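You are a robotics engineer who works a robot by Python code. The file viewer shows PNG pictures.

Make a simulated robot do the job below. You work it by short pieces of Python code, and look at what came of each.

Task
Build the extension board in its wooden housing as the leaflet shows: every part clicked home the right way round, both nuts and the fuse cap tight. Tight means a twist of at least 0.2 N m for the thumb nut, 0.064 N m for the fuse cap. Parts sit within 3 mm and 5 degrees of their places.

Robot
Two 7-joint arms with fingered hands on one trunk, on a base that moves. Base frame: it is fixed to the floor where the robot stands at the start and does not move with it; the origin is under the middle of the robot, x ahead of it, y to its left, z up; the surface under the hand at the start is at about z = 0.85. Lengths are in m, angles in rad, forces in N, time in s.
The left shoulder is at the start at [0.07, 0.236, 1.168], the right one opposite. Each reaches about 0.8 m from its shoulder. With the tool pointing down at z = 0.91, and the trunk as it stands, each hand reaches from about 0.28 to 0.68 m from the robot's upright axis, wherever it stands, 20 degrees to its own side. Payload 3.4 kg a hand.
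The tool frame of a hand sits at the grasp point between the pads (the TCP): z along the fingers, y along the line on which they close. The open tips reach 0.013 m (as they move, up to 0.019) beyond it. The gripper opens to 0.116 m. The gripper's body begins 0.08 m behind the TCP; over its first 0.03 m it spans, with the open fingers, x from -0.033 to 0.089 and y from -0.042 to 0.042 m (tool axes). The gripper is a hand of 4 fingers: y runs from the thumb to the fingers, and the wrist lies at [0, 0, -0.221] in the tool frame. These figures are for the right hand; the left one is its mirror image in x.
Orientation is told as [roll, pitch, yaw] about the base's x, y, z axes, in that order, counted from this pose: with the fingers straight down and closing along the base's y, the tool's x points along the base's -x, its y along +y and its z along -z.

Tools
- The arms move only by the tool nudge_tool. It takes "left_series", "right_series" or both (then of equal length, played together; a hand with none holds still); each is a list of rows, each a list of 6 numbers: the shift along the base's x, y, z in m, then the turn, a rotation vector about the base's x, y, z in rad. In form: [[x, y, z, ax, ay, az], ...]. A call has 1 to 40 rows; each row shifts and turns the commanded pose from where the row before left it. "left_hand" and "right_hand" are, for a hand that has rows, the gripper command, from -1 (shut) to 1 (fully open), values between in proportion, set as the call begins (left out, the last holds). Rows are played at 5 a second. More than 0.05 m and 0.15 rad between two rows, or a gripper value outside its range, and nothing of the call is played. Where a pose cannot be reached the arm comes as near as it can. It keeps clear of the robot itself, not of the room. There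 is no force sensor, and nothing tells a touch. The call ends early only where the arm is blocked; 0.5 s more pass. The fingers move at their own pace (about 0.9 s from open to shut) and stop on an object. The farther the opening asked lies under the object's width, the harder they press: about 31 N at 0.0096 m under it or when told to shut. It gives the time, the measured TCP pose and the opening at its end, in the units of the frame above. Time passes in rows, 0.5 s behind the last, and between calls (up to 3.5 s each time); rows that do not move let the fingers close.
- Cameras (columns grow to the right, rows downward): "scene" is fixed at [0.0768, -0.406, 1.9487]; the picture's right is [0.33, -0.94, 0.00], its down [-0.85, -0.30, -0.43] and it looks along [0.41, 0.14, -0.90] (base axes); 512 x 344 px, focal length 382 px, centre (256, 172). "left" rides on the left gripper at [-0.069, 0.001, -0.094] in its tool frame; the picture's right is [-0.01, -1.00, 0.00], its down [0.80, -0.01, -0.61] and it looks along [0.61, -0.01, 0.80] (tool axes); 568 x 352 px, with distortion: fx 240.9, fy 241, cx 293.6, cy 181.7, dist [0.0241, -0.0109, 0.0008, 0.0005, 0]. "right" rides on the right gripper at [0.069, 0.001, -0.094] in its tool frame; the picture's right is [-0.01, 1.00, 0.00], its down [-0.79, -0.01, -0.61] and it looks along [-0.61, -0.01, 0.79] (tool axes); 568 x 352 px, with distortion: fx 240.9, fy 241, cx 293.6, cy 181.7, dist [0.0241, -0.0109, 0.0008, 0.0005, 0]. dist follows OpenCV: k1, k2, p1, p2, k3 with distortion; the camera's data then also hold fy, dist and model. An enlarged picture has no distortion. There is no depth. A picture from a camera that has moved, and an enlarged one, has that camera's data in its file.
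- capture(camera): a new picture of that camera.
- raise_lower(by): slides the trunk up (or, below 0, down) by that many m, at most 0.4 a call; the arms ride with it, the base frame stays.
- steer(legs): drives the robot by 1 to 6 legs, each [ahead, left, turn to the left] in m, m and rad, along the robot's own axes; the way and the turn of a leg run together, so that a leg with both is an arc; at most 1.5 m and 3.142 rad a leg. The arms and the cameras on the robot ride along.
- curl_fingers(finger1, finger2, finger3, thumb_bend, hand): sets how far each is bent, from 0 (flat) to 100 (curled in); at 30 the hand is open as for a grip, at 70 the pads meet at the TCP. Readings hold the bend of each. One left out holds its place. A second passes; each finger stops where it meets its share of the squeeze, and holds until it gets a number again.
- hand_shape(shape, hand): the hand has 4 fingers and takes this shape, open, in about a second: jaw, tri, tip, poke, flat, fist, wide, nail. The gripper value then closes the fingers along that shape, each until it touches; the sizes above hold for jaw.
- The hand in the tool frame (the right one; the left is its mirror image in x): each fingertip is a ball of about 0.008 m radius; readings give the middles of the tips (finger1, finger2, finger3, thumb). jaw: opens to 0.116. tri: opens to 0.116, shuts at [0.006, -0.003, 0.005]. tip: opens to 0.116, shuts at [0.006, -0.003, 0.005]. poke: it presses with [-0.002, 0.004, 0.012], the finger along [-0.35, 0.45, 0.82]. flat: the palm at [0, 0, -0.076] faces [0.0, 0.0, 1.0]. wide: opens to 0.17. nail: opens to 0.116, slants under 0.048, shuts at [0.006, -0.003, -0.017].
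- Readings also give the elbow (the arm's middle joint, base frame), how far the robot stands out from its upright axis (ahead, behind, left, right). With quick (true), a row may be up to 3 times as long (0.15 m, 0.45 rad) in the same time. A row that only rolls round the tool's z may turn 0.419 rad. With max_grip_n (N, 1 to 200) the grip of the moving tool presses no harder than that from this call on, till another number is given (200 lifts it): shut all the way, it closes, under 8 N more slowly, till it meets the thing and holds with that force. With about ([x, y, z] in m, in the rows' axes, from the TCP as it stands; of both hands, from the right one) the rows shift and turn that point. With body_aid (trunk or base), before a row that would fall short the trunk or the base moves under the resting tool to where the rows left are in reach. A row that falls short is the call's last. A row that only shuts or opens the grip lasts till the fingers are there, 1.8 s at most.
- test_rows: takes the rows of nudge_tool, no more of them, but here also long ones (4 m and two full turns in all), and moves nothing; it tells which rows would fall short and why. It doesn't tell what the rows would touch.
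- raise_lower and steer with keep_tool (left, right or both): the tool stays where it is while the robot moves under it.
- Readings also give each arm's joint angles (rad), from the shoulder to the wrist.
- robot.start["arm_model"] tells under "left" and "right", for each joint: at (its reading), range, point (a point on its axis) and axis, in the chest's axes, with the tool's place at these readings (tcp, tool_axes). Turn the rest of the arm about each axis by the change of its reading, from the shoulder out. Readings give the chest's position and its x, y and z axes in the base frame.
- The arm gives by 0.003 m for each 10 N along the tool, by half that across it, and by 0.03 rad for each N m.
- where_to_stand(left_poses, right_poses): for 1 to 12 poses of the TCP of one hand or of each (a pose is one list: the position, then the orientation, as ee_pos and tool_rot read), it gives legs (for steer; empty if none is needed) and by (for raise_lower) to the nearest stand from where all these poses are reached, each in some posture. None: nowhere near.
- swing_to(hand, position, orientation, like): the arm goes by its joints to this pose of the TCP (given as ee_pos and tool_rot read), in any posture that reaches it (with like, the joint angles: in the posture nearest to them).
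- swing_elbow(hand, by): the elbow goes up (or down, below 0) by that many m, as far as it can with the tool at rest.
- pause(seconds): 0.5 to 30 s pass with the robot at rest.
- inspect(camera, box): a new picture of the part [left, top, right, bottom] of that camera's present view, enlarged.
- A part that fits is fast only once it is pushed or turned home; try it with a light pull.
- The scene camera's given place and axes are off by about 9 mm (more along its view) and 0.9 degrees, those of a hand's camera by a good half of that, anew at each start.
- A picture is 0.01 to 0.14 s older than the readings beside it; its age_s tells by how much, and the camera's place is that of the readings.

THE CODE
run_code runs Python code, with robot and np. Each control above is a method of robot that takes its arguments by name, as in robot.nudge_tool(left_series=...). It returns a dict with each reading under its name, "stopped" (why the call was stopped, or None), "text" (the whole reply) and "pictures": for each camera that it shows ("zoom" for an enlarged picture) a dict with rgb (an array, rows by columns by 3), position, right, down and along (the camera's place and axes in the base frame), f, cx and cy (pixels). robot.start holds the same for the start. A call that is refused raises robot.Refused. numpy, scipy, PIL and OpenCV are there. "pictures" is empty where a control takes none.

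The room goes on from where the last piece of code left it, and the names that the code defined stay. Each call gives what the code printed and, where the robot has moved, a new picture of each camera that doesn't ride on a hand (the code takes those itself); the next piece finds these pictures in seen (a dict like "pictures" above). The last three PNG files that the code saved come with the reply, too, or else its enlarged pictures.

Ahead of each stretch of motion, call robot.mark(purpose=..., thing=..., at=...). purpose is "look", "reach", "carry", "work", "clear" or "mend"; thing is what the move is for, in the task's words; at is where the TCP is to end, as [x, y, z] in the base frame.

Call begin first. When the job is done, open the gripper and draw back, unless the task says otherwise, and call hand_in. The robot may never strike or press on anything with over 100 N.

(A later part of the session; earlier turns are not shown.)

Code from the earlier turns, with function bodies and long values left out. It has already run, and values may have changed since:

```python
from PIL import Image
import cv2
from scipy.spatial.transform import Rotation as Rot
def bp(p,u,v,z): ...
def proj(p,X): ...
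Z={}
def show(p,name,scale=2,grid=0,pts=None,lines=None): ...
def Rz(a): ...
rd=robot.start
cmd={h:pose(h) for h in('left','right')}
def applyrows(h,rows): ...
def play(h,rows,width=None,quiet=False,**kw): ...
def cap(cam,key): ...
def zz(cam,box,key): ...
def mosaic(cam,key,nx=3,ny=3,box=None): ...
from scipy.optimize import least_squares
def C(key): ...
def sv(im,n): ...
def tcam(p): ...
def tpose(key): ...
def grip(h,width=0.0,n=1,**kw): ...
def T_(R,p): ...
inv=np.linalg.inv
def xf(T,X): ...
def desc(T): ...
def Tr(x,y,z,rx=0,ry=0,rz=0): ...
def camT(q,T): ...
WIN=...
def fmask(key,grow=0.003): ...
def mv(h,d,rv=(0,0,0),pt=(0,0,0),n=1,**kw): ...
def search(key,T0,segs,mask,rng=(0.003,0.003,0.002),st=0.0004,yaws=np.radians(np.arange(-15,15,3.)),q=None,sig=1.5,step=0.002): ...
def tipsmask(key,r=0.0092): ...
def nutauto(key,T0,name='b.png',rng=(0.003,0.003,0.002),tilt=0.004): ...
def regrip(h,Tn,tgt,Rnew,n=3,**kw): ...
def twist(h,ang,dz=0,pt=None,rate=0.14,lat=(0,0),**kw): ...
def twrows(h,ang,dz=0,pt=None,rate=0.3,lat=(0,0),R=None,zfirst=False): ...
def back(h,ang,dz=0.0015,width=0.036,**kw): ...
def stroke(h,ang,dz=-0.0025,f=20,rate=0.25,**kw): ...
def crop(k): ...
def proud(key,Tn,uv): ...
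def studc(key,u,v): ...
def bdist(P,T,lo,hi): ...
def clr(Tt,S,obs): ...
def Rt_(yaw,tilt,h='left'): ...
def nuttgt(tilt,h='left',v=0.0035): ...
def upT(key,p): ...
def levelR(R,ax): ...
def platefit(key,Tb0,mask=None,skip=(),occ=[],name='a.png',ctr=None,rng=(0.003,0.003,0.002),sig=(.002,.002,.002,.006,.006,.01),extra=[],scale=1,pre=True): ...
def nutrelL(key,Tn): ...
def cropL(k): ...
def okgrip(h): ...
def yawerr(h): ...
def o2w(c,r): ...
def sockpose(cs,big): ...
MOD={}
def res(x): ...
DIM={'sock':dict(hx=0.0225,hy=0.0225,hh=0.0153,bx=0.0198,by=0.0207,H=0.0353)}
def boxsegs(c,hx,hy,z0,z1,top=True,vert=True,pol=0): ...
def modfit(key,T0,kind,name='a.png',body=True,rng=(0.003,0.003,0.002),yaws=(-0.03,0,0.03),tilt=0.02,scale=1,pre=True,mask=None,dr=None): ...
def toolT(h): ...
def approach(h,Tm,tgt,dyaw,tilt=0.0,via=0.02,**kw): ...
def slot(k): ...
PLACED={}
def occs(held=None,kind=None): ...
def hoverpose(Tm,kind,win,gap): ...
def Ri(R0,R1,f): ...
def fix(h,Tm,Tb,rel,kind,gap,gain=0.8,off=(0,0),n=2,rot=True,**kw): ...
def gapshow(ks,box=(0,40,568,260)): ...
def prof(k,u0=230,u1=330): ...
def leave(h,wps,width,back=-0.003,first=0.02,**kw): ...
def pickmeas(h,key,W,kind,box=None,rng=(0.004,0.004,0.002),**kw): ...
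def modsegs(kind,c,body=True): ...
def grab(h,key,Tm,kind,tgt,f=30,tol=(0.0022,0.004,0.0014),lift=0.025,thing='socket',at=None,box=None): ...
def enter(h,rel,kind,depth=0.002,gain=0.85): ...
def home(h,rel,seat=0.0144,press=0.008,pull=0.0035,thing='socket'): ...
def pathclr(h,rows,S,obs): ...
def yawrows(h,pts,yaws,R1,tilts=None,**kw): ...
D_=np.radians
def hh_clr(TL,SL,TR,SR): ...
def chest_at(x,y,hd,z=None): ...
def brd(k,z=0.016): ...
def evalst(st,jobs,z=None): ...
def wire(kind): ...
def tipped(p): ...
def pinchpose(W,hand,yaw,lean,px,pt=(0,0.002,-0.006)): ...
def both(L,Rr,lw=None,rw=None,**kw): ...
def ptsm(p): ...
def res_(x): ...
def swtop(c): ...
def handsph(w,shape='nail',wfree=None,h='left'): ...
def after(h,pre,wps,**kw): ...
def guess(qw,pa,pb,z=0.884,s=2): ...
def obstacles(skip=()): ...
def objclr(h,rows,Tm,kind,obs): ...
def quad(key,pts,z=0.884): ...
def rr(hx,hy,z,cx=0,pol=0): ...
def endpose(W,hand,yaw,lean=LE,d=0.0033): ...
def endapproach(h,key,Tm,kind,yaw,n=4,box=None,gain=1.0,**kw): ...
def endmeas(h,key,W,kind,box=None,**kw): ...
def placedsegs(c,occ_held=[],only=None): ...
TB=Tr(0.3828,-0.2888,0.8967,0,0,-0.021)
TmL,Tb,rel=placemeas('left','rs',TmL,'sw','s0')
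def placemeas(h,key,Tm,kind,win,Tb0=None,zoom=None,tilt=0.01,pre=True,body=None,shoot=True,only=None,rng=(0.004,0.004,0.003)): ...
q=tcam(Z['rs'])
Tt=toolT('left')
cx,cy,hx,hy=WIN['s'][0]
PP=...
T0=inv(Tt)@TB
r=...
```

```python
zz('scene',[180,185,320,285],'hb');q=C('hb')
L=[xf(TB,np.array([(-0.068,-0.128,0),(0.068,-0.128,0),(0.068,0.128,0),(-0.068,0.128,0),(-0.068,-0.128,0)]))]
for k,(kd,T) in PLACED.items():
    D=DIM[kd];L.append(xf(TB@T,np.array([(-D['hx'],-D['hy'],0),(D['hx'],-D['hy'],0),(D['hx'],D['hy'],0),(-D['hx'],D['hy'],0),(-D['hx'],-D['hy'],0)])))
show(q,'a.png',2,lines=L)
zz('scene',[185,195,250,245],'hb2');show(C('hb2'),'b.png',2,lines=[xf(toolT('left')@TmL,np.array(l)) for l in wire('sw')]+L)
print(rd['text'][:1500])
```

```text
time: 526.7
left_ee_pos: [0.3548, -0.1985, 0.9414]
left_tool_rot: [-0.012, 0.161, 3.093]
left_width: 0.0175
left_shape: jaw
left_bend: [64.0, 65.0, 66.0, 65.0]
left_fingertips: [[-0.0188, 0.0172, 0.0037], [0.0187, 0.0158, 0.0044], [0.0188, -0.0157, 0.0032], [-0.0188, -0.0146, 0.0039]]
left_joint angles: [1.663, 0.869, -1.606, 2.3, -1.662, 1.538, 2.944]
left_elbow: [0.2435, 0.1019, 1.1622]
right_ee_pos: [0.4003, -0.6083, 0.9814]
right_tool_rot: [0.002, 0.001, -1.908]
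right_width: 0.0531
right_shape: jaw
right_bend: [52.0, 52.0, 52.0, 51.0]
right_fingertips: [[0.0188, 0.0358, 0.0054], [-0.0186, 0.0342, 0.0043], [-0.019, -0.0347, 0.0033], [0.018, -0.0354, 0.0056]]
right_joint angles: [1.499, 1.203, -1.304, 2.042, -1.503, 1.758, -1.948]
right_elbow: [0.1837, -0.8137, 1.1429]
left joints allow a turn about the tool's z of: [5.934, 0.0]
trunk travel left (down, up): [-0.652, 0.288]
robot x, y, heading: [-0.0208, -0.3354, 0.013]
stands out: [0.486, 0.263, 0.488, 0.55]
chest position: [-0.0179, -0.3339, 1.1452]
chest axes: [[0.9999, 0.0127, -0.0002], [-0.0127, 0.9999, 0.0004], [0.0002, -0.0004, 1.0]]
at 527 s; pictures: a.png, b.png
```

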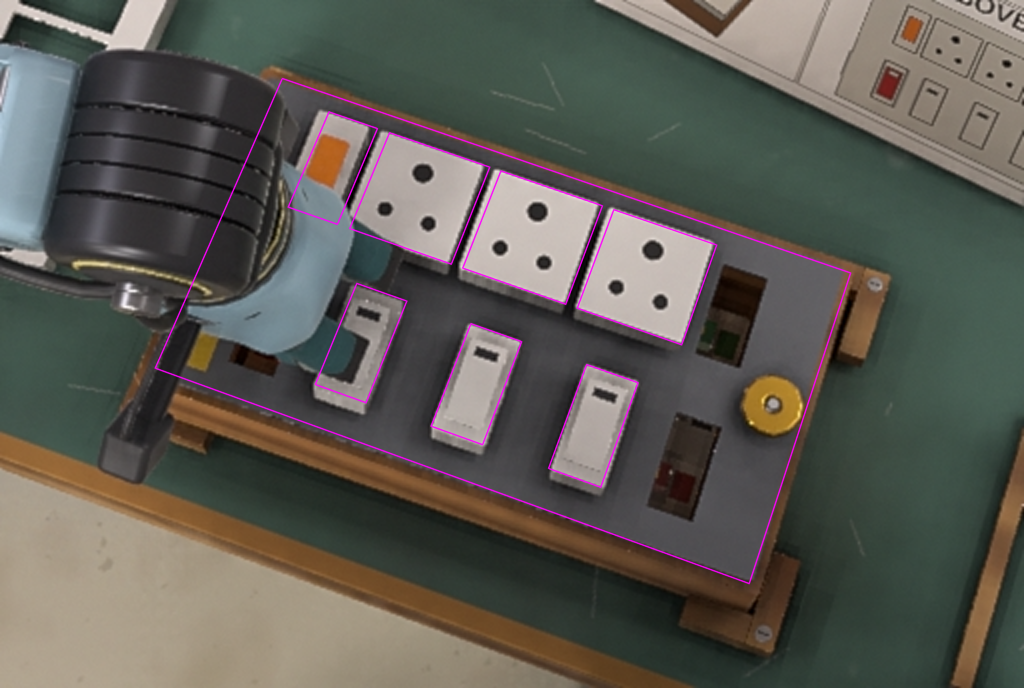

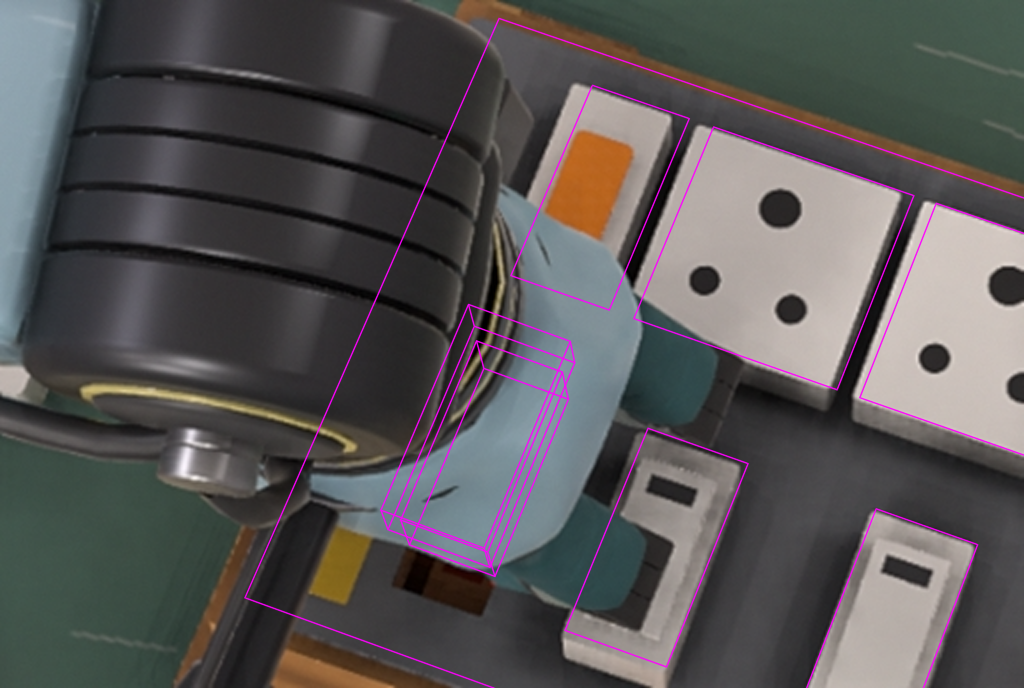

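```python
Tt=toolT('left');q=tcam(Z['rs'])
PP=[((cx-hx,cy-hy,0),(512,210)),((cx-hx,cy+hy,0),(606,208)),((-0.0554,0.039,0.015),(292,241)),((-0.0554,-0.011,0.015),(47,248)),((0.0555,0.078,0.015),(541,553)),((0.0555,0.1,0.015),(611,553)),((-0.0554,0.039,0),(325,205)),((-0.0554,0.061,0),(421,202)),((-0.0554,-0.011,0),(96,210)),((-0.0554,0.011,0),(191,208))]
T0=inv(Tt)@TB
r=least_squares(lambda x:(proj(q,xf(T0@Tr(*x),np.array([a for a,b in PP])))-np.array([b for a,b in PP])).ravel(),np.zeros(6),x_scale=1e-3);print(np.round(r.x*1000,1),np.round(r.fun,1))
Tm_,Tb,rel=placemeas('left','rs',TmL,'sw','s0',Tb0=T0@Tr(*r.x),shoot=False,rng=(0.0008,0.0008,0.0008))
TBx=Tt@Tb
for p in[(-0.068,0.128,0),(0.068,0.128,0),(-0.068,-0.128,0),(0.068,-0.128,0)]: print(p,np.round((xf(TBx,np.array(p))-xf(TB,np.array(p)))*1000,1))
zz('left',[290,0,410,74],'cn');show(Z['cn'],'b.png',2)
zz('scene',[186,228,226,262],'cn2');show(Z['cn2'],'c.png',2)
```

```text
[-1.3  1.2  6.4 46.5 -2.6 27.9] [ 0.3  0.7  0.1  0.2  1.  -0.5  1.1 -1.6  1.5 -0.5 -0.9  0.4 -5.1 -0.2  2.1 -0.1 -1.2  1.2  1.3  0.4]
  search 1.81 [-0.5  0.5  1. ] 0
  fit n=160 med=0.051mm inl=0.87 dx=[ 0.4 -0.5 -0.8 17.3 -1.9  1.9]
  search 1.77 [ 0.4 -0.8 -0.4] 0
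  fit n=218 med=0.036mm inl=0.80 dx=[-0.9  0.9  1.7  8.1 10.  -1.8]
 bottom [ 8.23  0.09 -0.61] top [ 6.95  0.25 34.47] rv [ -4.2 -36.5 -24.6] | board [ 380.81 -287.54  903.37] rv [54.5  7.   5.3] | in hand [-0.99  0.81 -1.83]
(-0.068, 0.128, 0) [-5.3 -0.7 14.1]
(0.068, 0.128, 0) [-5.3  2.9 13.2]
(-0.068, -0.128, 0) [ 1.3 -0.4  0.2]
(0.068, -0.128, 0) [ 1.4  3.2 -0.8]
at 527 s; pictures: a.png, b.png, c.png
```

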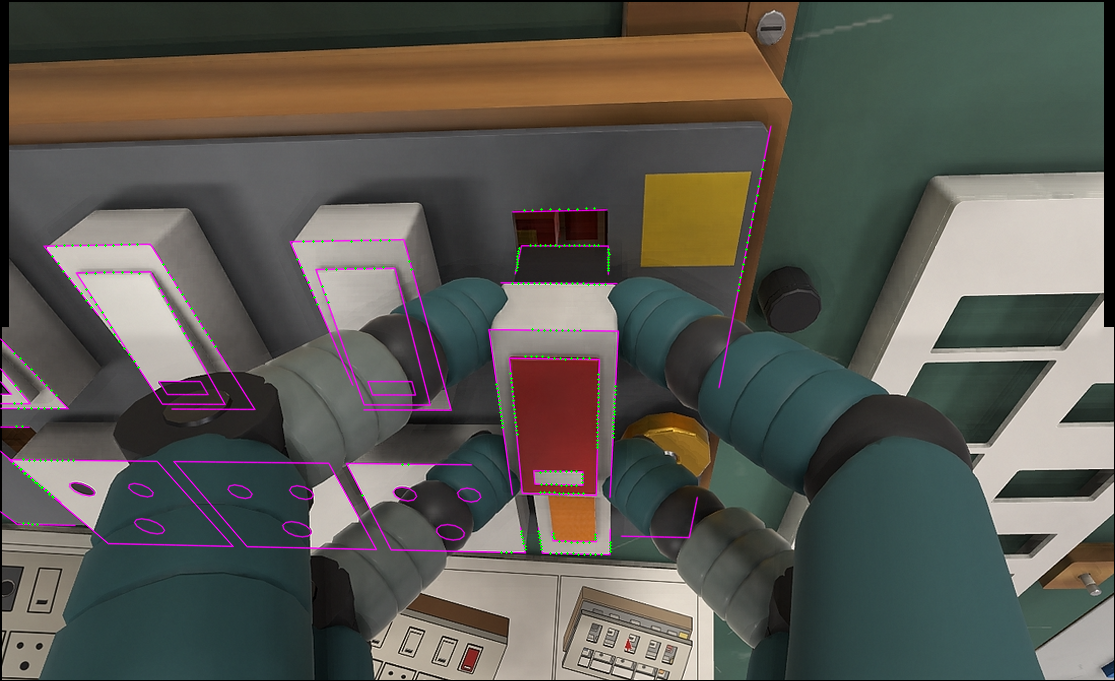

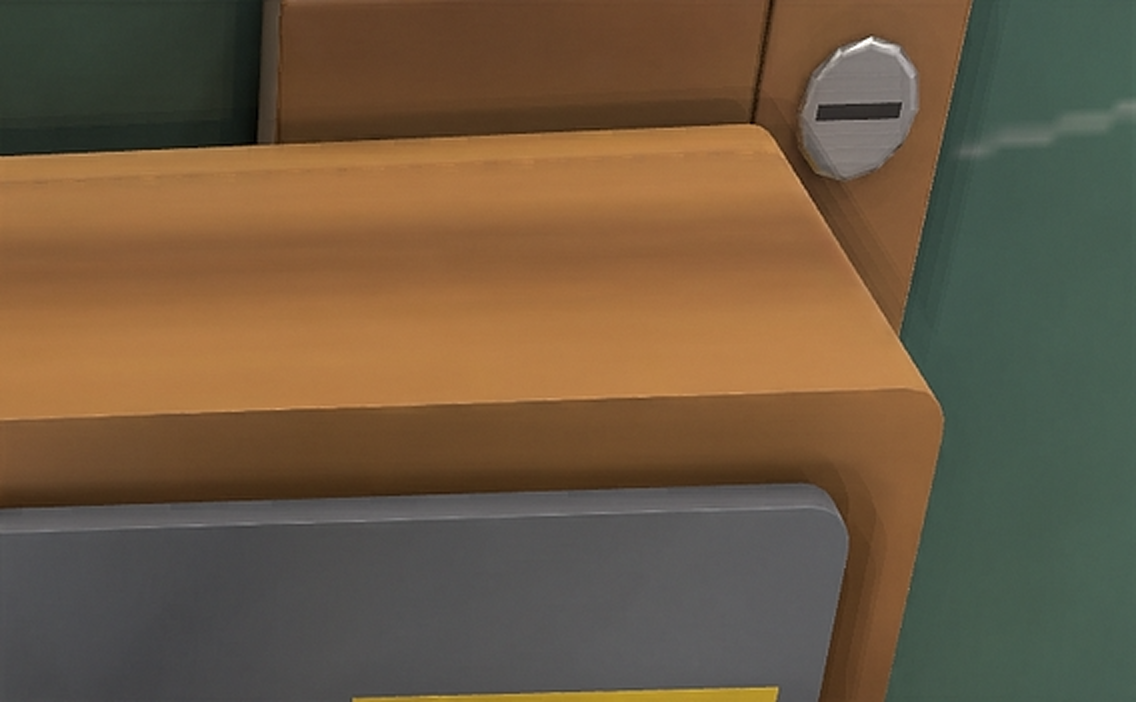

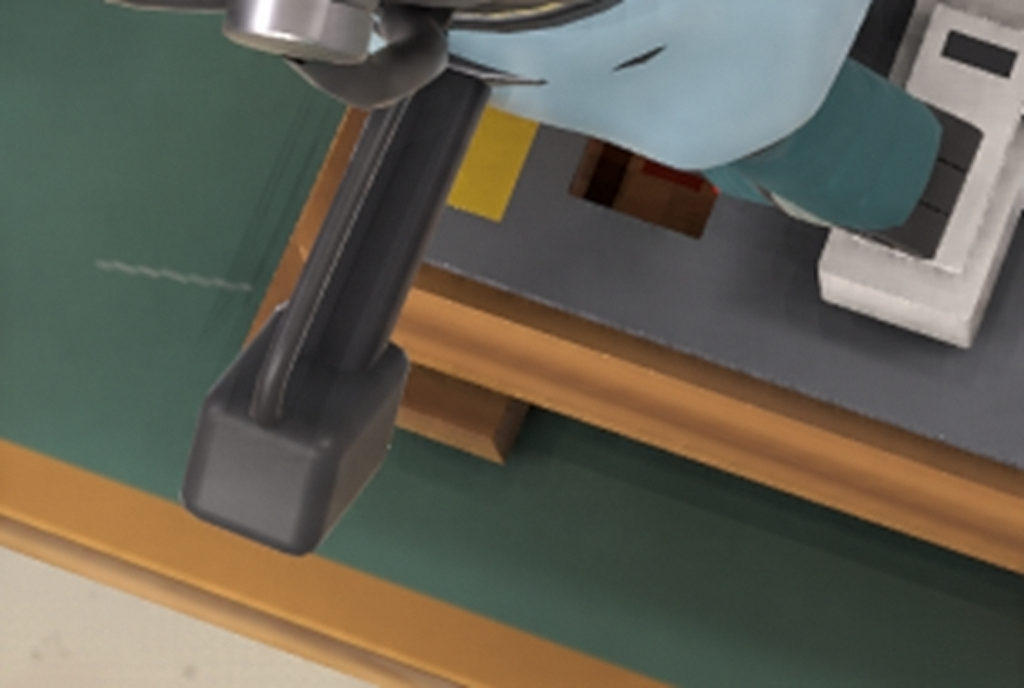

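```python
TB0=TB.copy();TB=TBx.copy();PLATE={'plate':(TB,(-0.07,-0.13,-0.05),(0.07,0.13,0))}
robot.mark(purpose='mend',thing='red switch',at=[0.347,-0.199,0.945])
rv=-(TB[:3,:3]@np.array([-0.004,-0.012,-0.0246]))
rows=[[0,0,0.005,0,0,0],[-0.002,0,0.0045,0,0,0]];play('left',rows+[[-0.0042,0,0,float(rv[0]),float(rv[1]),float(rv[2])]])
TmL,Tb,rel=placemeas('left','rs2',TmL,'sw','s0')
```

```text
left pos [ 0.3486 -0.1978  0.943 ] rot [-0.013  0.137  3.121] err mm [ 0.8  1.1 -0.9] erot [0.003 0.003 0.001] w 0.0172 q [1.667, 0.874, -1.595, 2.314, -1.632, 1.555, 2.978]
  search 1.87 [-0.5  0.   0. ] 0
  fit n=162 med=0.046mm inl=0.86 dx=[ 0.4 -0.  -0.3  4.2 16.9  3.6]
  search 1.86 [ 0.4 -0.4  0.2] 0
  fit n=215 med=0.044mm inl=0.88 dx=[-0.6  0.1  0.5  3.7  3.7  1.3]
 bottom [ 0.34  0.77 -0.04] top [ 0.49  1.42 35.05] rv [-18.4   4.4   1.1] | board [ 380.78 -287.78  903.59] rv [58.2 10.7  6.7] | in hand [-1.01  0.82 -1.32]
at 529 s; pictures: scene, a.png
```

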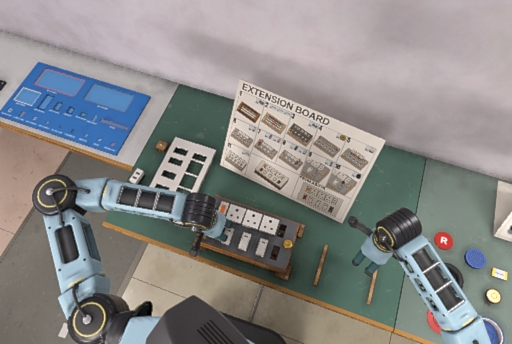

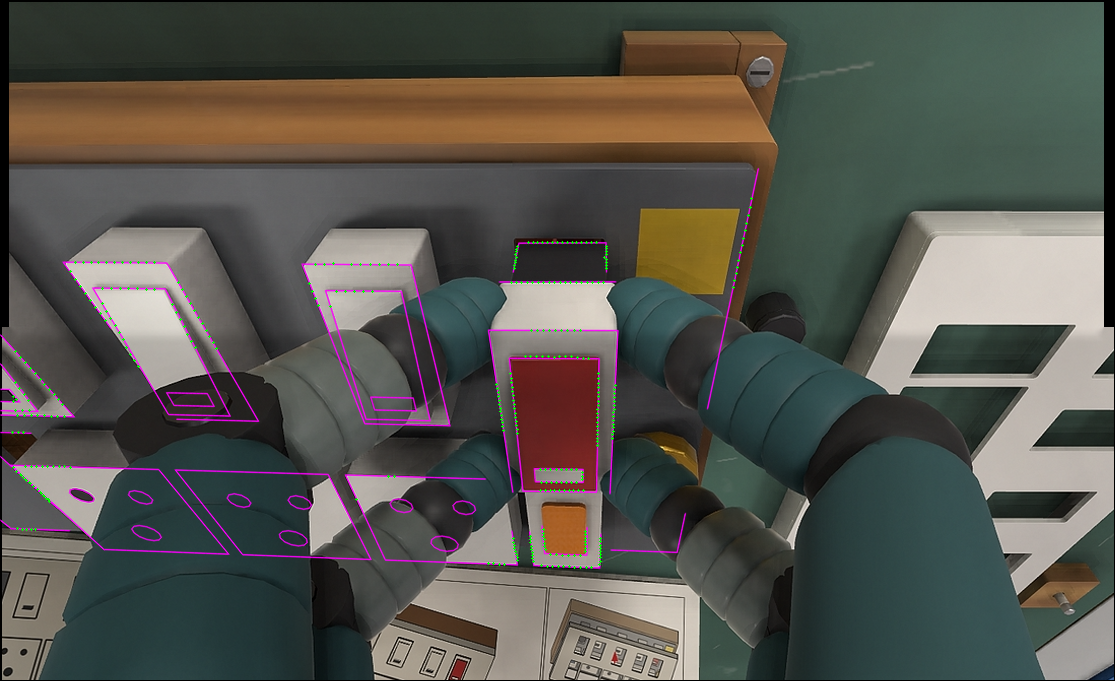

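```python
zz('left',[255,85,330,132],'rz');q=tcam(Z['rz'])
show(q,'a.png',2,lines=[xf(Tb,np.array([(cx-hx,cy-hy,0),(cx+hx,cy-hy,0),(cx+hx,cy+hy,0),(cx-hx,cy+hy,0),(cx-hx,cy-hy,0)]))])
im=np.array(Image.open('a.png')).astype(float);sv(np.clip(255*(im/255)**0.6,0,255).astype(np.uint8),'a.png')
```

```text
at 529 s; pictures: a.png
```

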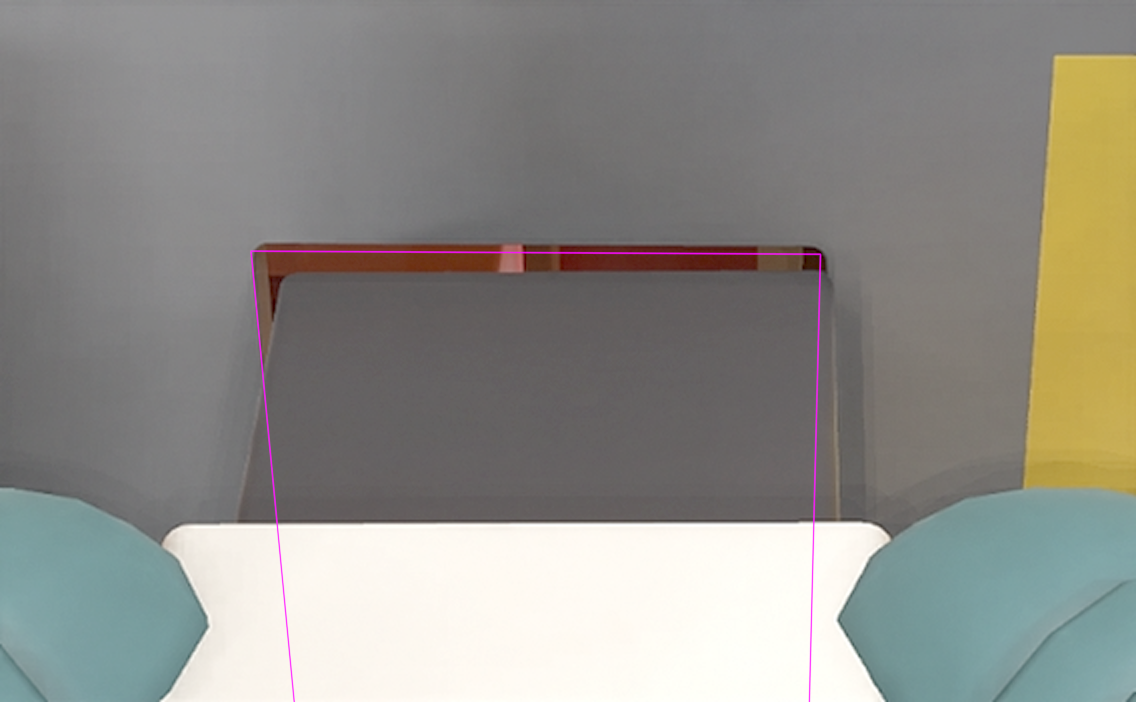

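```python
TB=toolT('left')@Tb;Rb=TB[:3,:3]
robot.mark(purpose='carry',thing='red switch',at=[0.348,-0.198,0.935])
mv('left',Rb@np.array([-0.0004,-0.0006,0.0003]),Rb@np.array([0.015,0,0]),xf(TmL,np.array([0,0,-0.035])),quiet=True)
d=Rb@np.array([0,0,-0.002]);play('left',[[float(x) for x in d]+[0,0,0]]*2)
TmL,Tb,rel=placemeas('left','rs3',TmL,'sw','s0',body=False)
```

```text
left pos [ 0.3473 -0.1986  0.9394] rot [-0.024  0.141  3.118] err mm [-0.1  1.2 -0.8] erot [-0.001 -0.001 -0.   ] w 0.0172 q [1.66, 0.864, -1.606, 2.314, -1.649, 1.557, 2.986]
  search 1.91 [-1.  0.  1.] 0
  fit n=129 med=0.029mm inl=0.86 dx=[ 1.2 -0.  -1.2 -0.6 -3.1  1. ]
  search 1.89 [-1.2  0.   0.2] 0
  fit n=201 med=0.038mm inl=0.82 dx=[ 0.6  0.2 -0.1 -2.4 -0.  -8.7]
 bottom [ 0.42  0.47 -4.13] top [ 0.35  0.7  30.97] rv [-6.5 -2.   2.1] | board [ 380.08 -287.63  903.92] rv [55.8 10.7  6. ] | in hand [-0.83  0.82 -1.11]
at 530 s; pictures: scene, a.png
```

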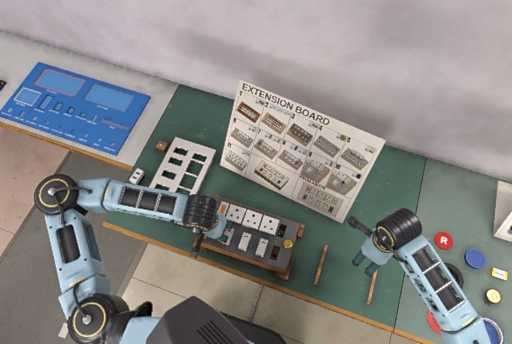

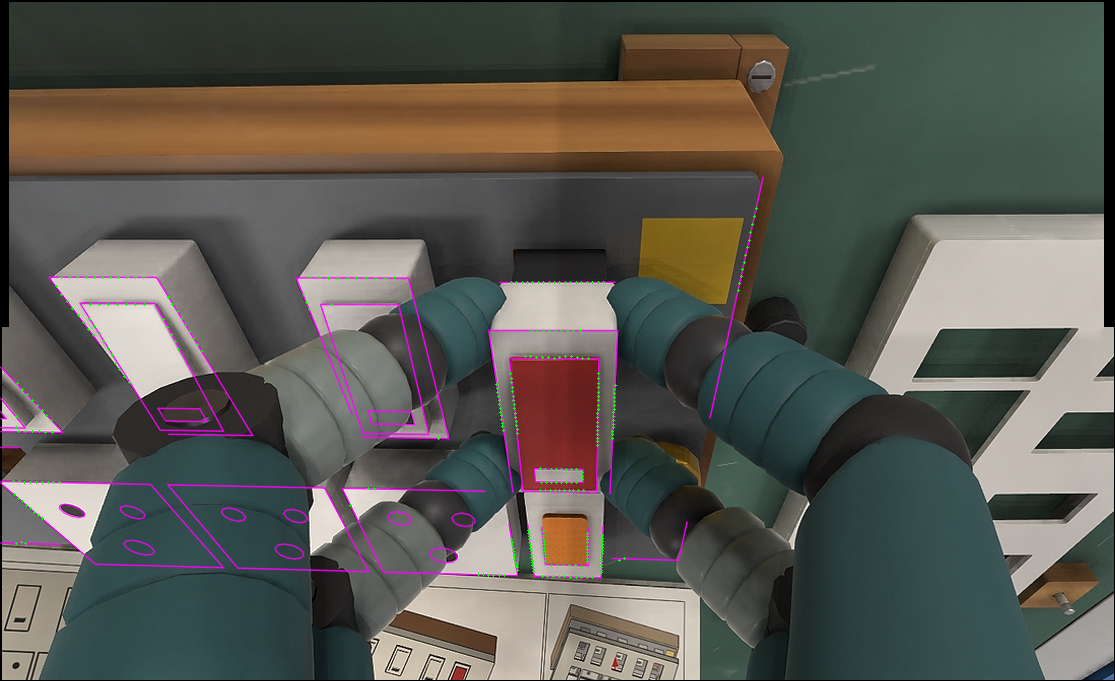

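```python
d=Rb@np.array([0,0,-0.00225]);play('left',[[float(x) for x in d]+[0,0,0]]*2,quiet=True)
grip('left',0.026,n=2);print(rd['left_fingertips'])
Tt=toolT('left');T0=inv(Tt)@TB@slot('s0')@Tr(0,0,0.0163)
Tm_,Tb,rel=placemeas('left','rs4',T0,'sw','s0',body=False)
```

```text
left pos [ 0.3467 -0.1974  0.9337] rot [-0.024  0.143  3.118] err mm [-0.7  2.2 -2. ] erot [-0.001 -0.003 -0.   ] w 0.0257 q [1.651, 0.866, -1.613, 2.318, -1.665, 1.55, 2.988]
[[-0.0194, 0.0209, 0.0053], [0.0191, 0.0204, 0.005], [0.0188, -0.0201, 0.0038], [-0.0185, -0.0207, 0.0041]]
  search 1.78 [-1.  1. -1.] 0
  fit n=204 med=0.047mm inl=0.90 dx=[ -1.    0.3   0.7  -2.7  -4.1 -14.3]
  search 1.88 [-2.4  0.8 -0.2] 0
  fit n=217 med=0.040mm inl=0.82 dx=[ 0.6  0.2 -0.1 -2.5  0.1 -8.5]
 bottom [ -0.05   0.27 -18.8 ] top [-0.2   0.28 16.3 ] rv [ -0.3  -4.2 -13.8] | board [ 378.9  -286.82  903.61] rv [55.7 10.8  6.2] | in hand [-2.95  1.4   8.47]
at 532 s; pictures: scene, a.png
```

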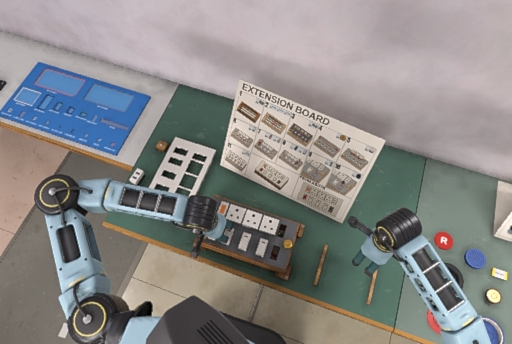

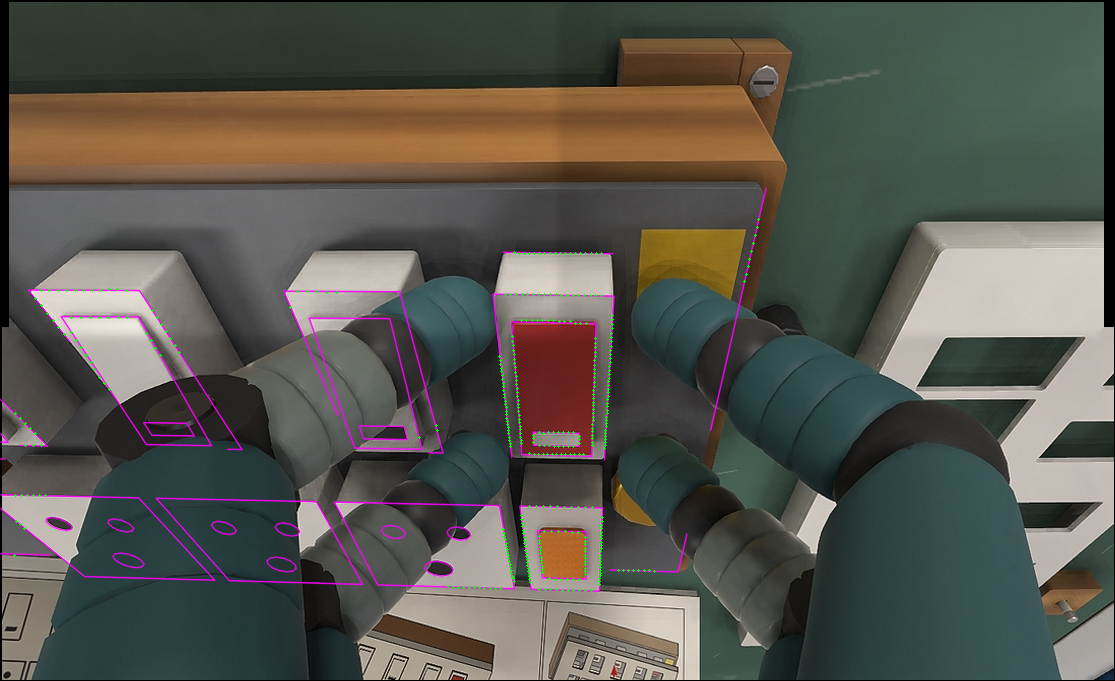

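```python
Tt=toolT('left');TB=Tt@Tb;PLATE={'plate':(TB,(-0.07,-0.13,-0.05),(0.07,0.13,0))};Ws=Tt@Tm_;MOD['red']=Ws
ys=np.arctan2(TB[1,0],TB[0,0])+np.pi/2
Te=endpose(Ws,'left',ys,lean=D_(-19));Te0=Te.copy()
for w in(0.047,0.049,0.051): print(w,{k:v for k,v in clr(Te,handsph(w,'jaw'),{**obstacles(),**PLATE}).items() if v<8})
off=cmd['left'][0]-Tt[:3,3];P=cmd['left'][0]
pre=[[0,0.0003,0.006,0,0,0],[0,0.001,0.010,0,0,0]]
rows=after('left',pre,[(P+[0,0.006,0.024],Rt_(D_(165),D_(5),'left')),(Te[:3,3]+[0,0,0.024],Rt_(ys+0.1,D_(-17),'left')),(Te[:3,3]+[0,0,0.016],Te[:3,:3])],v=0.03,w=0.145,blend=0.01)
cl=pathclr('left',pre,handsph(0.026,'jaw'),obstacles());sv_=cmd['left'];applyrows('left',pre);cl2=pathclr('left',rows[2:],handsph(0.049,'jaw'),obstacles());cmd['left']=sv_;print(len(rows),cl,cl2)
if min(cl2.values())>0.5:
    robot.mark(purpose='reach',thing='red switch',at=[float(x) for x in Te[:3,3]])
    play('left',pre,quiet=True);play('left',rows[2:],width=0.049)
    TmL,Tb,rel=placemeas('left','rs5',inv(toolT('left'))@Ws,'sw','s0',body=False)
    TmL=endmeas('left','rs6',toolT('left')@Tb@slot('s0')@Tr(0,0,0.0163),'sw',box=[175,130,415,279],body=False,name='b.png')
```

```text
0.047 {'red': 0.2, 'red_top': 5.9, 'b0': 2.8, 'b0_top': 6.7, 'nutL': 6.3, 'plate': 1.6}
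0.049 {'red': 1.2, 'red_top': 6.9, 'b0': 1.9, 'b0_top': 5.9, 'nutL': 5.7, 'plate': 1.5}
0.051 {'red': 2.2, 'red_top': 7.9, 'b0': 1.0, 'b0_top': 5.2, 'nutL': 5.2, 'plate': 1.5}
16 {'red': 3.0, 'red_top': 4.7, 'b1': 16.9, 's1': 2.7, 's1_top': 3.0, 'b0': 18.0, 'b0_top': 23.7, 'nutL': 11.6} {'red': 8.4, 'red_top': 9.5, 'b1': 17.1, 's1': 10.0, 's1_top': 7.1, 'b0': 11.1, 'b0_top': 13.9, 'nutL': 15.0}
left pos [ 0.3445 -0.1835  0.9497] rot [-0.001 -0.332  1.578] err mm [-0.4  0.1  0.1] erot [ 0.    -0.001  0.   ] w 0.0491 q [1.82, 0.62, -1.768, 2.122, -1.463, 1.752, 1.464]
  search 1.87 [1.  0.5 1. ] 0
  fit n=242 med=0.033mm inl=0.91 dx=[ 0.4 -0.2 -0.3 -4.4  0.9  0.8]
  search 1.87 [1.2 0.4 1. ] 0
  fit n=173 med=0.051mm inl=0.94 dx=[ 0.1 -0.1 -0.5 -4.4 -3.1 -0.5]
 bottom [ -0.06   0.2  -18.6 ] top [-0.06  0.21 16.5 ] rv [ -0.3  -0.1 -12.4] | board [ 380.2  -286.6   904.59] rv [51.3  7.7  5.6] | in hand [21.67 -2.74 16.85]
  search 1.88 [ 0.  -0.5 -1.5] -2
  fit n=242 med=0.027mm inl=0.88 dx=[-0.1  0.7  1.6 -1.9  0.4 17.4]
 in tool [21.7  -2.73 16.9 ] world [ 346.89 -198.56  925.84] rv [49.4  8.5 -7. ]
  pinch in module [-2.4  0.5 11.3] [[-0.0186, 0.0314, 0.0044], [0.0189, 0.0319, 0.0051], [0.0195, -0.0324, 0.0046], [-0.0177, -0.0333, 0.0039]]
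at 537 s; pictures: scene, a.png, b.png
```

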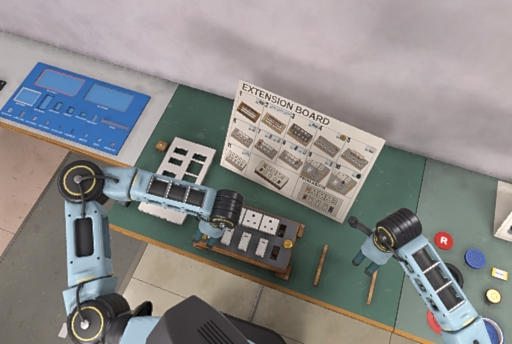

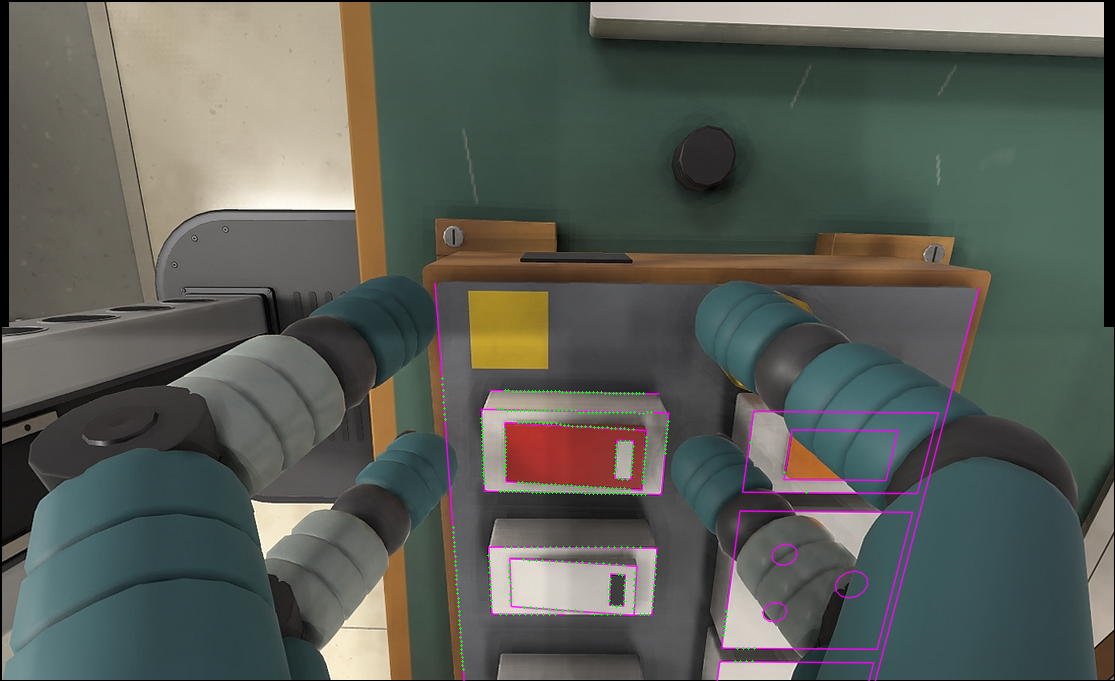

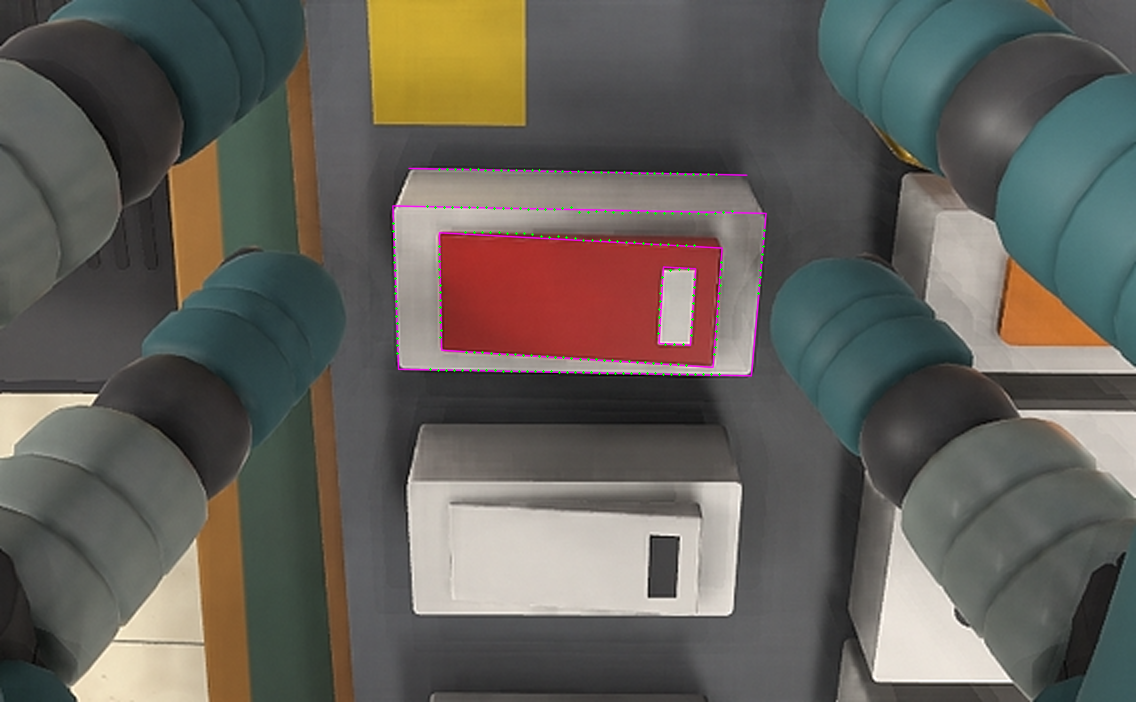

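```python
TbL=Tb.copy();TtL=toolT('left')
qo=tcam(Z['ob']);m=fmask('ob')
# the board as it sat in the cradle, in the right hand's picture at the lamp
Tbo=inv(T_(*tpose('ob')[::-1]))@Tr(0.38178,-0.29026,0.89764,0.0007,0.0035,-0.0236)
Tbo=platefit('ob',Tbo,None,skip=('b1','b2','b3','s1','s2','s3'),occ=[],name='c.png',ctr=slot('b0')[:3,3],rng=(0.002,0.002,0.002),extra=placedsegs(xf(inv(Tbo),qo['position']),[(slot('b0')@Tr(0,0,0.038),(-0.026,-0.014,-0.036),(0.026,0.014,0.002))],only=('b1','b2')))
qb=camT(qo,Tbo);zs=0.848+0.0145-0.897
SC=[bp(qb,210,229,zs),bp(qb,701,225,zs)];print('screws in the seated board frame',np.round(np.array(SC)*1000,1))
qw=camT(tcam(Z['rs5']),inv(TtL));SW_=[bp(qw,452,237,0.848+0.0145),bp(qw,933,254,0.848+0.0145)];print(np.round(np.array(SW_)*1000,1),np.linalg.norm(SC[1]-SC[0]),np.linalg.norm(SW_[1]-SW_[0]))
ang=np.arctan2(*(SW_[1]-SW_[0])[1::-1])-np.arctan2(*(SC[1]-SC[0])[1::-1]);c=np.mean(SW_,0)-Rz(ang)@np.mean(SC,0);TBs=Tr(c[0],c[1],0.897,0,0,ang);print(desc(TBs))
print('s0 has to move by',np.round((xf(TBs@slot('s0'),np.array([0,0,0.015]))-xf(TtL@TbL@slot('s0'),np.array([0,0,0.015])))*1000,1))
Rb=(TtL@TbL)[:3,:3]
d1=Rb@np.array([0.002,-0.0004,-0.003]);d2=Rb@np.array([0,0,-0.0116])
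play('left',[[float(x) for x in d1]+[0,0,0]]+[[float(x) for x in d2*k]+[0,0,0] for k in(0.35,0.4,0.25)])
TmL=endmeas('left','rs7',TtL@TmL,'sw',box=[175,130,415,279],body=False,name='b.png')
```

```text
search 1.84 [0.4 0.  0. ] 0
  fit n=195 med=0.050mm inl=0.94 dx=[-0.1 -0.4  0.1 -1.8  1.9  1.3]
screws in the seated board frame [[-78.7 138.6 -34.5]
 [ 77.9 138.8 -34.5]]
[[ 306.7 -148.3  862.5]
 [ 463.5 -151.3  862.5]] 0.1566188005159146 0.15684098833174795
[ 382.69 -288.43  897.  ] rv [  0.    0.  -20.5]
s0 has to move by [  4.7  -0.1 -12.4]
left pos [ 0.3449 -0.1817  0.9345] rot [-0.001 -0.331  1.571] err mm [-1.9  1.6 -0.5] erot [-0.001 -0.001 -0.007] w 0.0491 q [1.794, 0.621, -1.791, 2.126, -1.501, 1.73, 1.466]
  search 1.89 [-1.   0.5 -1. ] 0
  fit n=234 med=0.031mm inl=0.91 dx=[ 0.1  0.4  0.8 -0.6  0.7  1.1]
 in tool [18.27 -2.48  2.6 ] world [ 346.   -197.63  925.7 ] rv [48.9  9.2 -5.8]
  pinch in module [-2.1  1.2 -3.4] [[-0.0186, 0.0314, 0.0044], [0.0189, 0.0319, 0.0051], [0.0195, -0.0324, 0.0046], [-0.0177, -0.0333, 0.0039]]
at 538 s; pictures: scene, c.png, b.png
```

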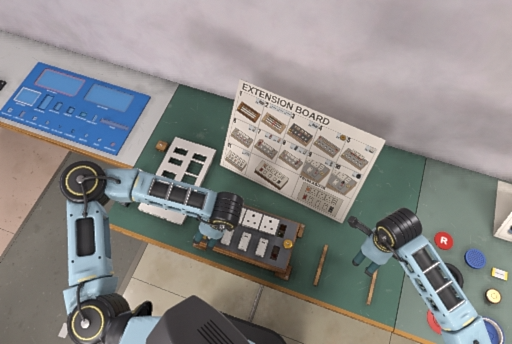

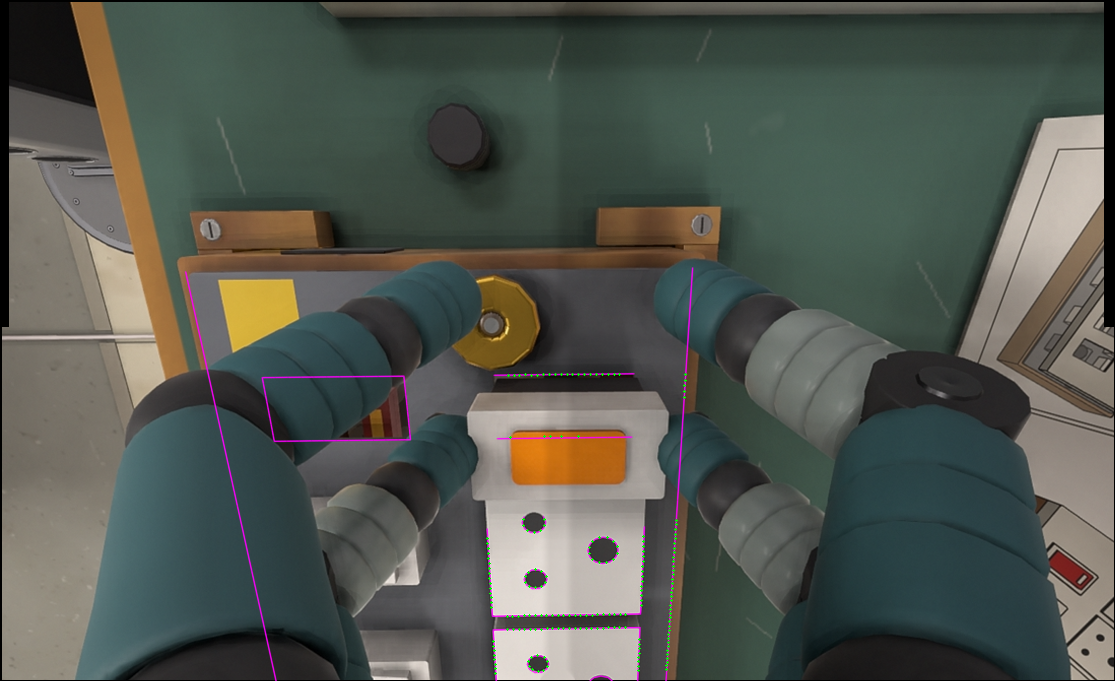

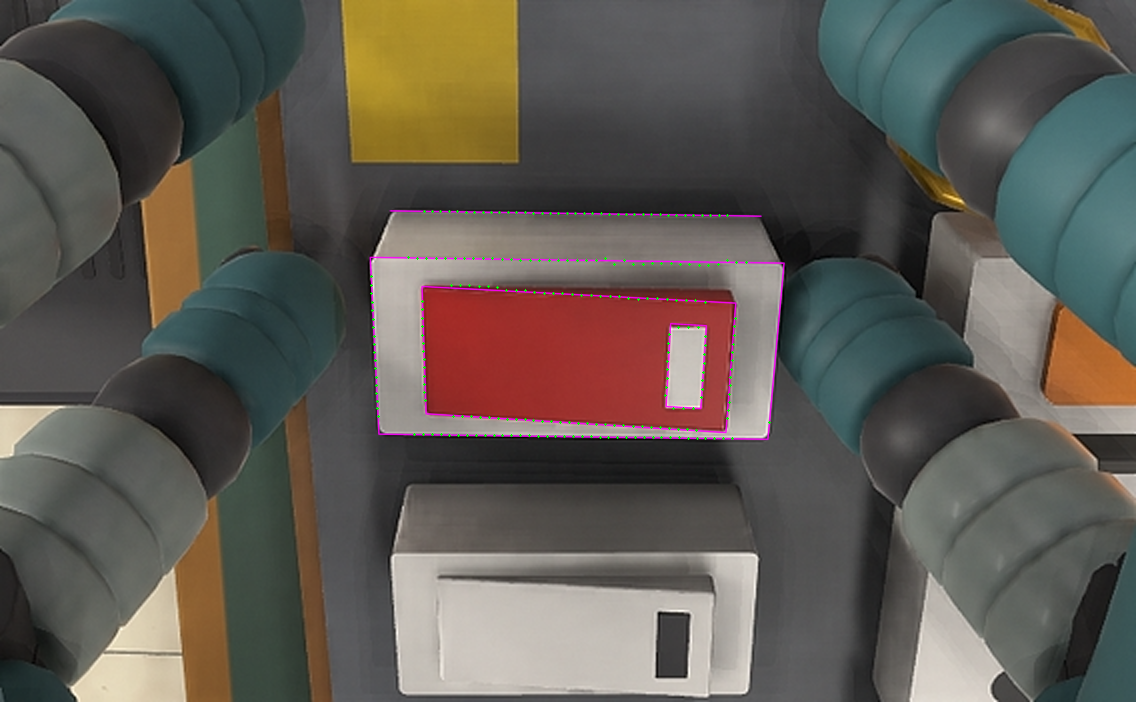

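```python
robot.mark(purpose='work',thing='red switch',at=[0.3465,-0.1825,0.933])
play('left',[[0.0017,-0.0008,0,0,0,0]],quiet=True)
grip('left',0.034,max_grip_n=30);print(rd['left_fingertips'])
d=Rb@np.array([0,0,-0.0021]);play('left',[[float(x) for x in d]+[0,0,0]]*4)
play('left',[[float(x) for x in -d*3.3/2]+[0,0,0]]*2)
TmL,Tb,rel=placemeas('left','rs8',TmL@Tr(-0.0017,0.0008,0),'sw','s0',body=False);print(rd['left_fingertips'])
```

```text
left pos [ 0.3466 -0.1817  0.9347] rot [ 0.001 -0.331  1.571] err mm [-1.9  2.4 -0.3] erot [-0.001  0.001 -0.006] w 0.035 q [1.792, 0.618, -1.791, 2.119, -1.503, 1.73, 1.461]
[[-0.0195, 0.0243, 0.005], [0.0195, 0.0294, 0.0048], [0.0186, -0.0298, 0.0045], [-0.0191, -0.0254, 0.0057]]
left pos [ 0.3477 -0.1826  0.9308] rot [ 0.004 -0.324  1.571] err mm [-0.8  1.   4.2] erot [-0.008  0.004 -0.005] w 0.036 q [1.782, 0.618, -1.794, 2.107, -1.508, 1.721, 1.449]
left pos [ 0.3479 -0.1825  0.9319] rot [ 0.001 -0.332  1.573] err mm [-0.6  1.5 -1.7] erot [ 0.     0.001 -0.004] w 0.0341 q [1.787, 0.613, -1.791, 2.11, -1.503, 1.73, 1.459]
  search 1.9 [-0.5 -0.5 -1. ] 0
  fit n=199 med=0.018mm inl=0.94 dx=[-0.1  0.6  1.3  1.1  0.1  2. ]
  search 1.84 [1.2 0.8 1. ] 0
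  fit n=150 med=0.033mm inl=0.93 dx=[-0.1  0.2 -0.3  0.3 -6.   4.6]
 bottom [  0.03  -0.36 -20.41] top [ 0.23 -0.16 14.69] rv [ -5.8   5.7 -13.1] | board [ 380.35 -285.75  904.57] rv [56.1  4.7 10.6] | in hand [17.31 -0.17  2.51]
[[-0.0185, 0.0253, 0.0048], [0.0191, 0.0278, 0.0067], [0.0187, -0.0283, 0.0049], [-0.0191, -0.0254, 0.0057]]
at 543 s; pictures: scene, a.png
```

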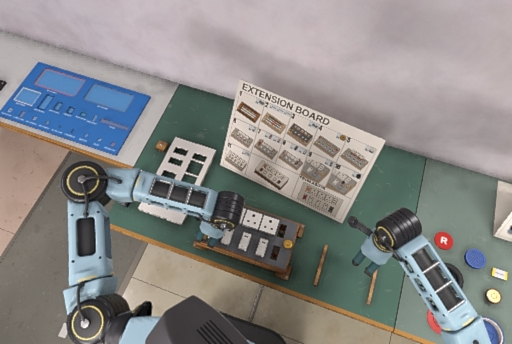

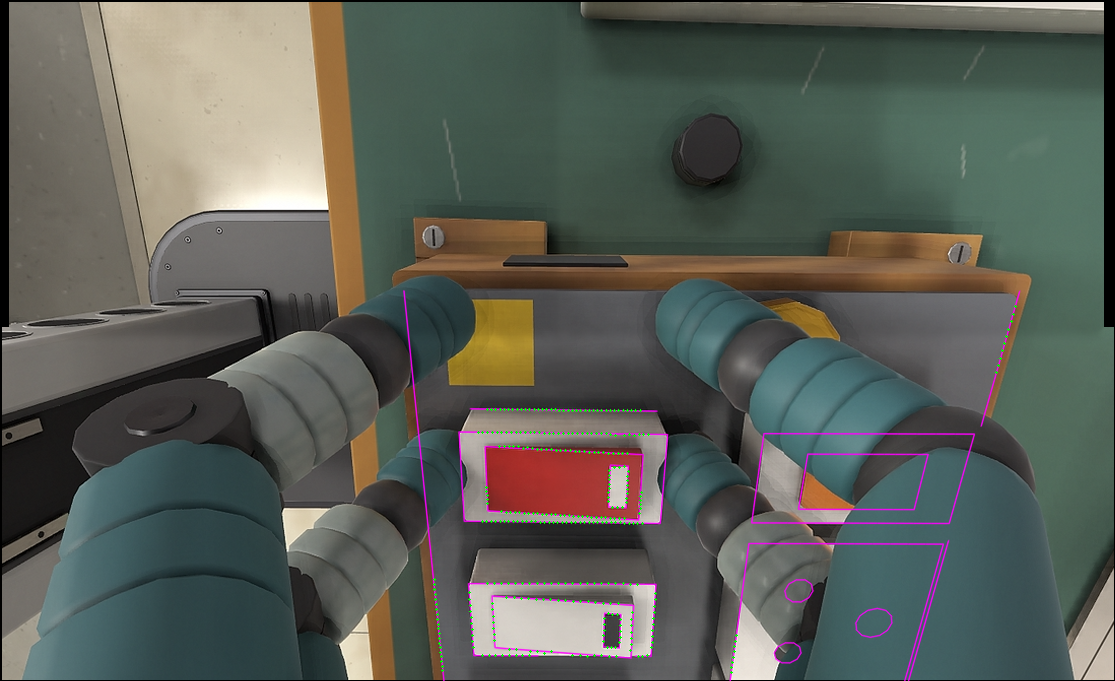

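```python
def cradle(key,Tb):
    Tt=T_(*tpose(key)[::-1]);qw=camT(tcam(Z[key]),inv(Tt));im=Z[key]['rgb'].astype(float);P=[]
    for s in SC:
        u=proj(qw,xf(TBs,s))[0];u0,v0=int(u[0]),int(u[1]);w=im[v0-22:v0+23,u0-22:u0+23];m=((w.max(-1)-w.min(-1))<0.16*w.max(-1))&(w.max(-1)>70)
        m=cv2.morphologyEx(m.astype(np.uint8),cv2.MORPH_CLOSE,np.ones((7,7),np.uint8));n,lab,st,ce=cv2.connectedComponentsWithStats(m);k=1+np.argmax(st[1:,4]);P.append(bp(qw,u0-22+ce[k][0],v0-22+ce[k][1],0.8625))
    a=np.arctan2(*(P[1]-P[0])[1::-1])-np.arctan2(*(SC[1]-SC[0])[1::-1]);c=np.mean(P,0)-Rz(a)@np.mean(SC,0);Tc=Tr(c[0],c[1],0.897,0,0,a);r=inv(Tc)@Tt@Tb
    out=[xf(r,np.array([x,0.133,-0.049]))-[x,0.133,-0.049] for x in(-0.073,0.073)]
    print('  cradle',desc(Tc),round(np.linalg.norm(P[1]-P[0])*1000,1),'| left foot corners off',np.round(np.array(out)*1000,1).tolist(),'rv',np.round(Rot.from_matrix(r[:3,:3]).as_rotvec()*1000,1));return np.mean(out,0)
o=cradle('rs8',Tb)
robot.mark(purpose='mend',thing='housing',at=[0.3526,-0.183,0.92])
play('left',[[0,0,0.0015,0,0,0],[0,0,0.0015,0,0,0]])
play('left',[[0.0052/3,-0.004/3,0,0,0,-0.028/3]]*3)
TmL,Tb,rel=placemeas('left','rs9',TmL,'sw','s0',body=False,Tb0=Tb);o=cradle('rs9',Tb)
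```

```text
cradle [ 382.19 -287.51  897.  ] rv [  0.    0.  -19.6] 156.9 | left foot corners off [[-6.8, 1.8, 15.7], [-6.9, 6.3, 14.9]] rv [55.5  5.8 30.2]
left pos [ 0.3472 -0.1811  0.9333] rot [-0.002 -0.335  1.573] err mm [-1.3  2.9 -3.3] erot [ 0.003 -0.002 -0.005] w 0.0344 q [1.791, 0.614, -1.789, 2.115, -1.503, 1.733, 1.463]
left pos [ 0.3524 -0.184   0.934 ] rot [ 0.    -0.337  1.545] err mm [-1.3  4.  -2.6] erot [ 0.005 -0.    -0.004] w 0.0348 q [1.787, 0.597, -1.789, 2.094, -1.511, 1.733, 1.433]
  search 1.91 [0. 0. 0.] 0
  fit n=198 med=0.019mm inl=0.96 dx=[-0.  -0.2 -0.3  0.9 -0.3  0.7]
  search 1.85 [ 0.4 -0.4 -0.2] 0
  fit n=153 med=0.035mm inl=0.94 dx=[-0.3  0.1 -0.2 -1.2 -6.8  9.5]
 bottom [ -0.25  -0.26 -20.32] top [ 0.17 -0.14 14.78] rv [ -3.7  12.2 -13.8] | board [ 383.13 -288.68  905.6 ] rv [ 60.6  -3.9 -14.7] | in hand [17.62 -0.14  2.75]
  cradle [ 382.66 -287.41  897.  ] rv [  0.    0.  -19.4] 157.3 | left foot corners off [[-0.3, 0.7, 16.5], [-0.3, 1.5, 17.0]] rv [60.5 -2.8  5.7]
at 545 s; pictures: scene, a.png
```

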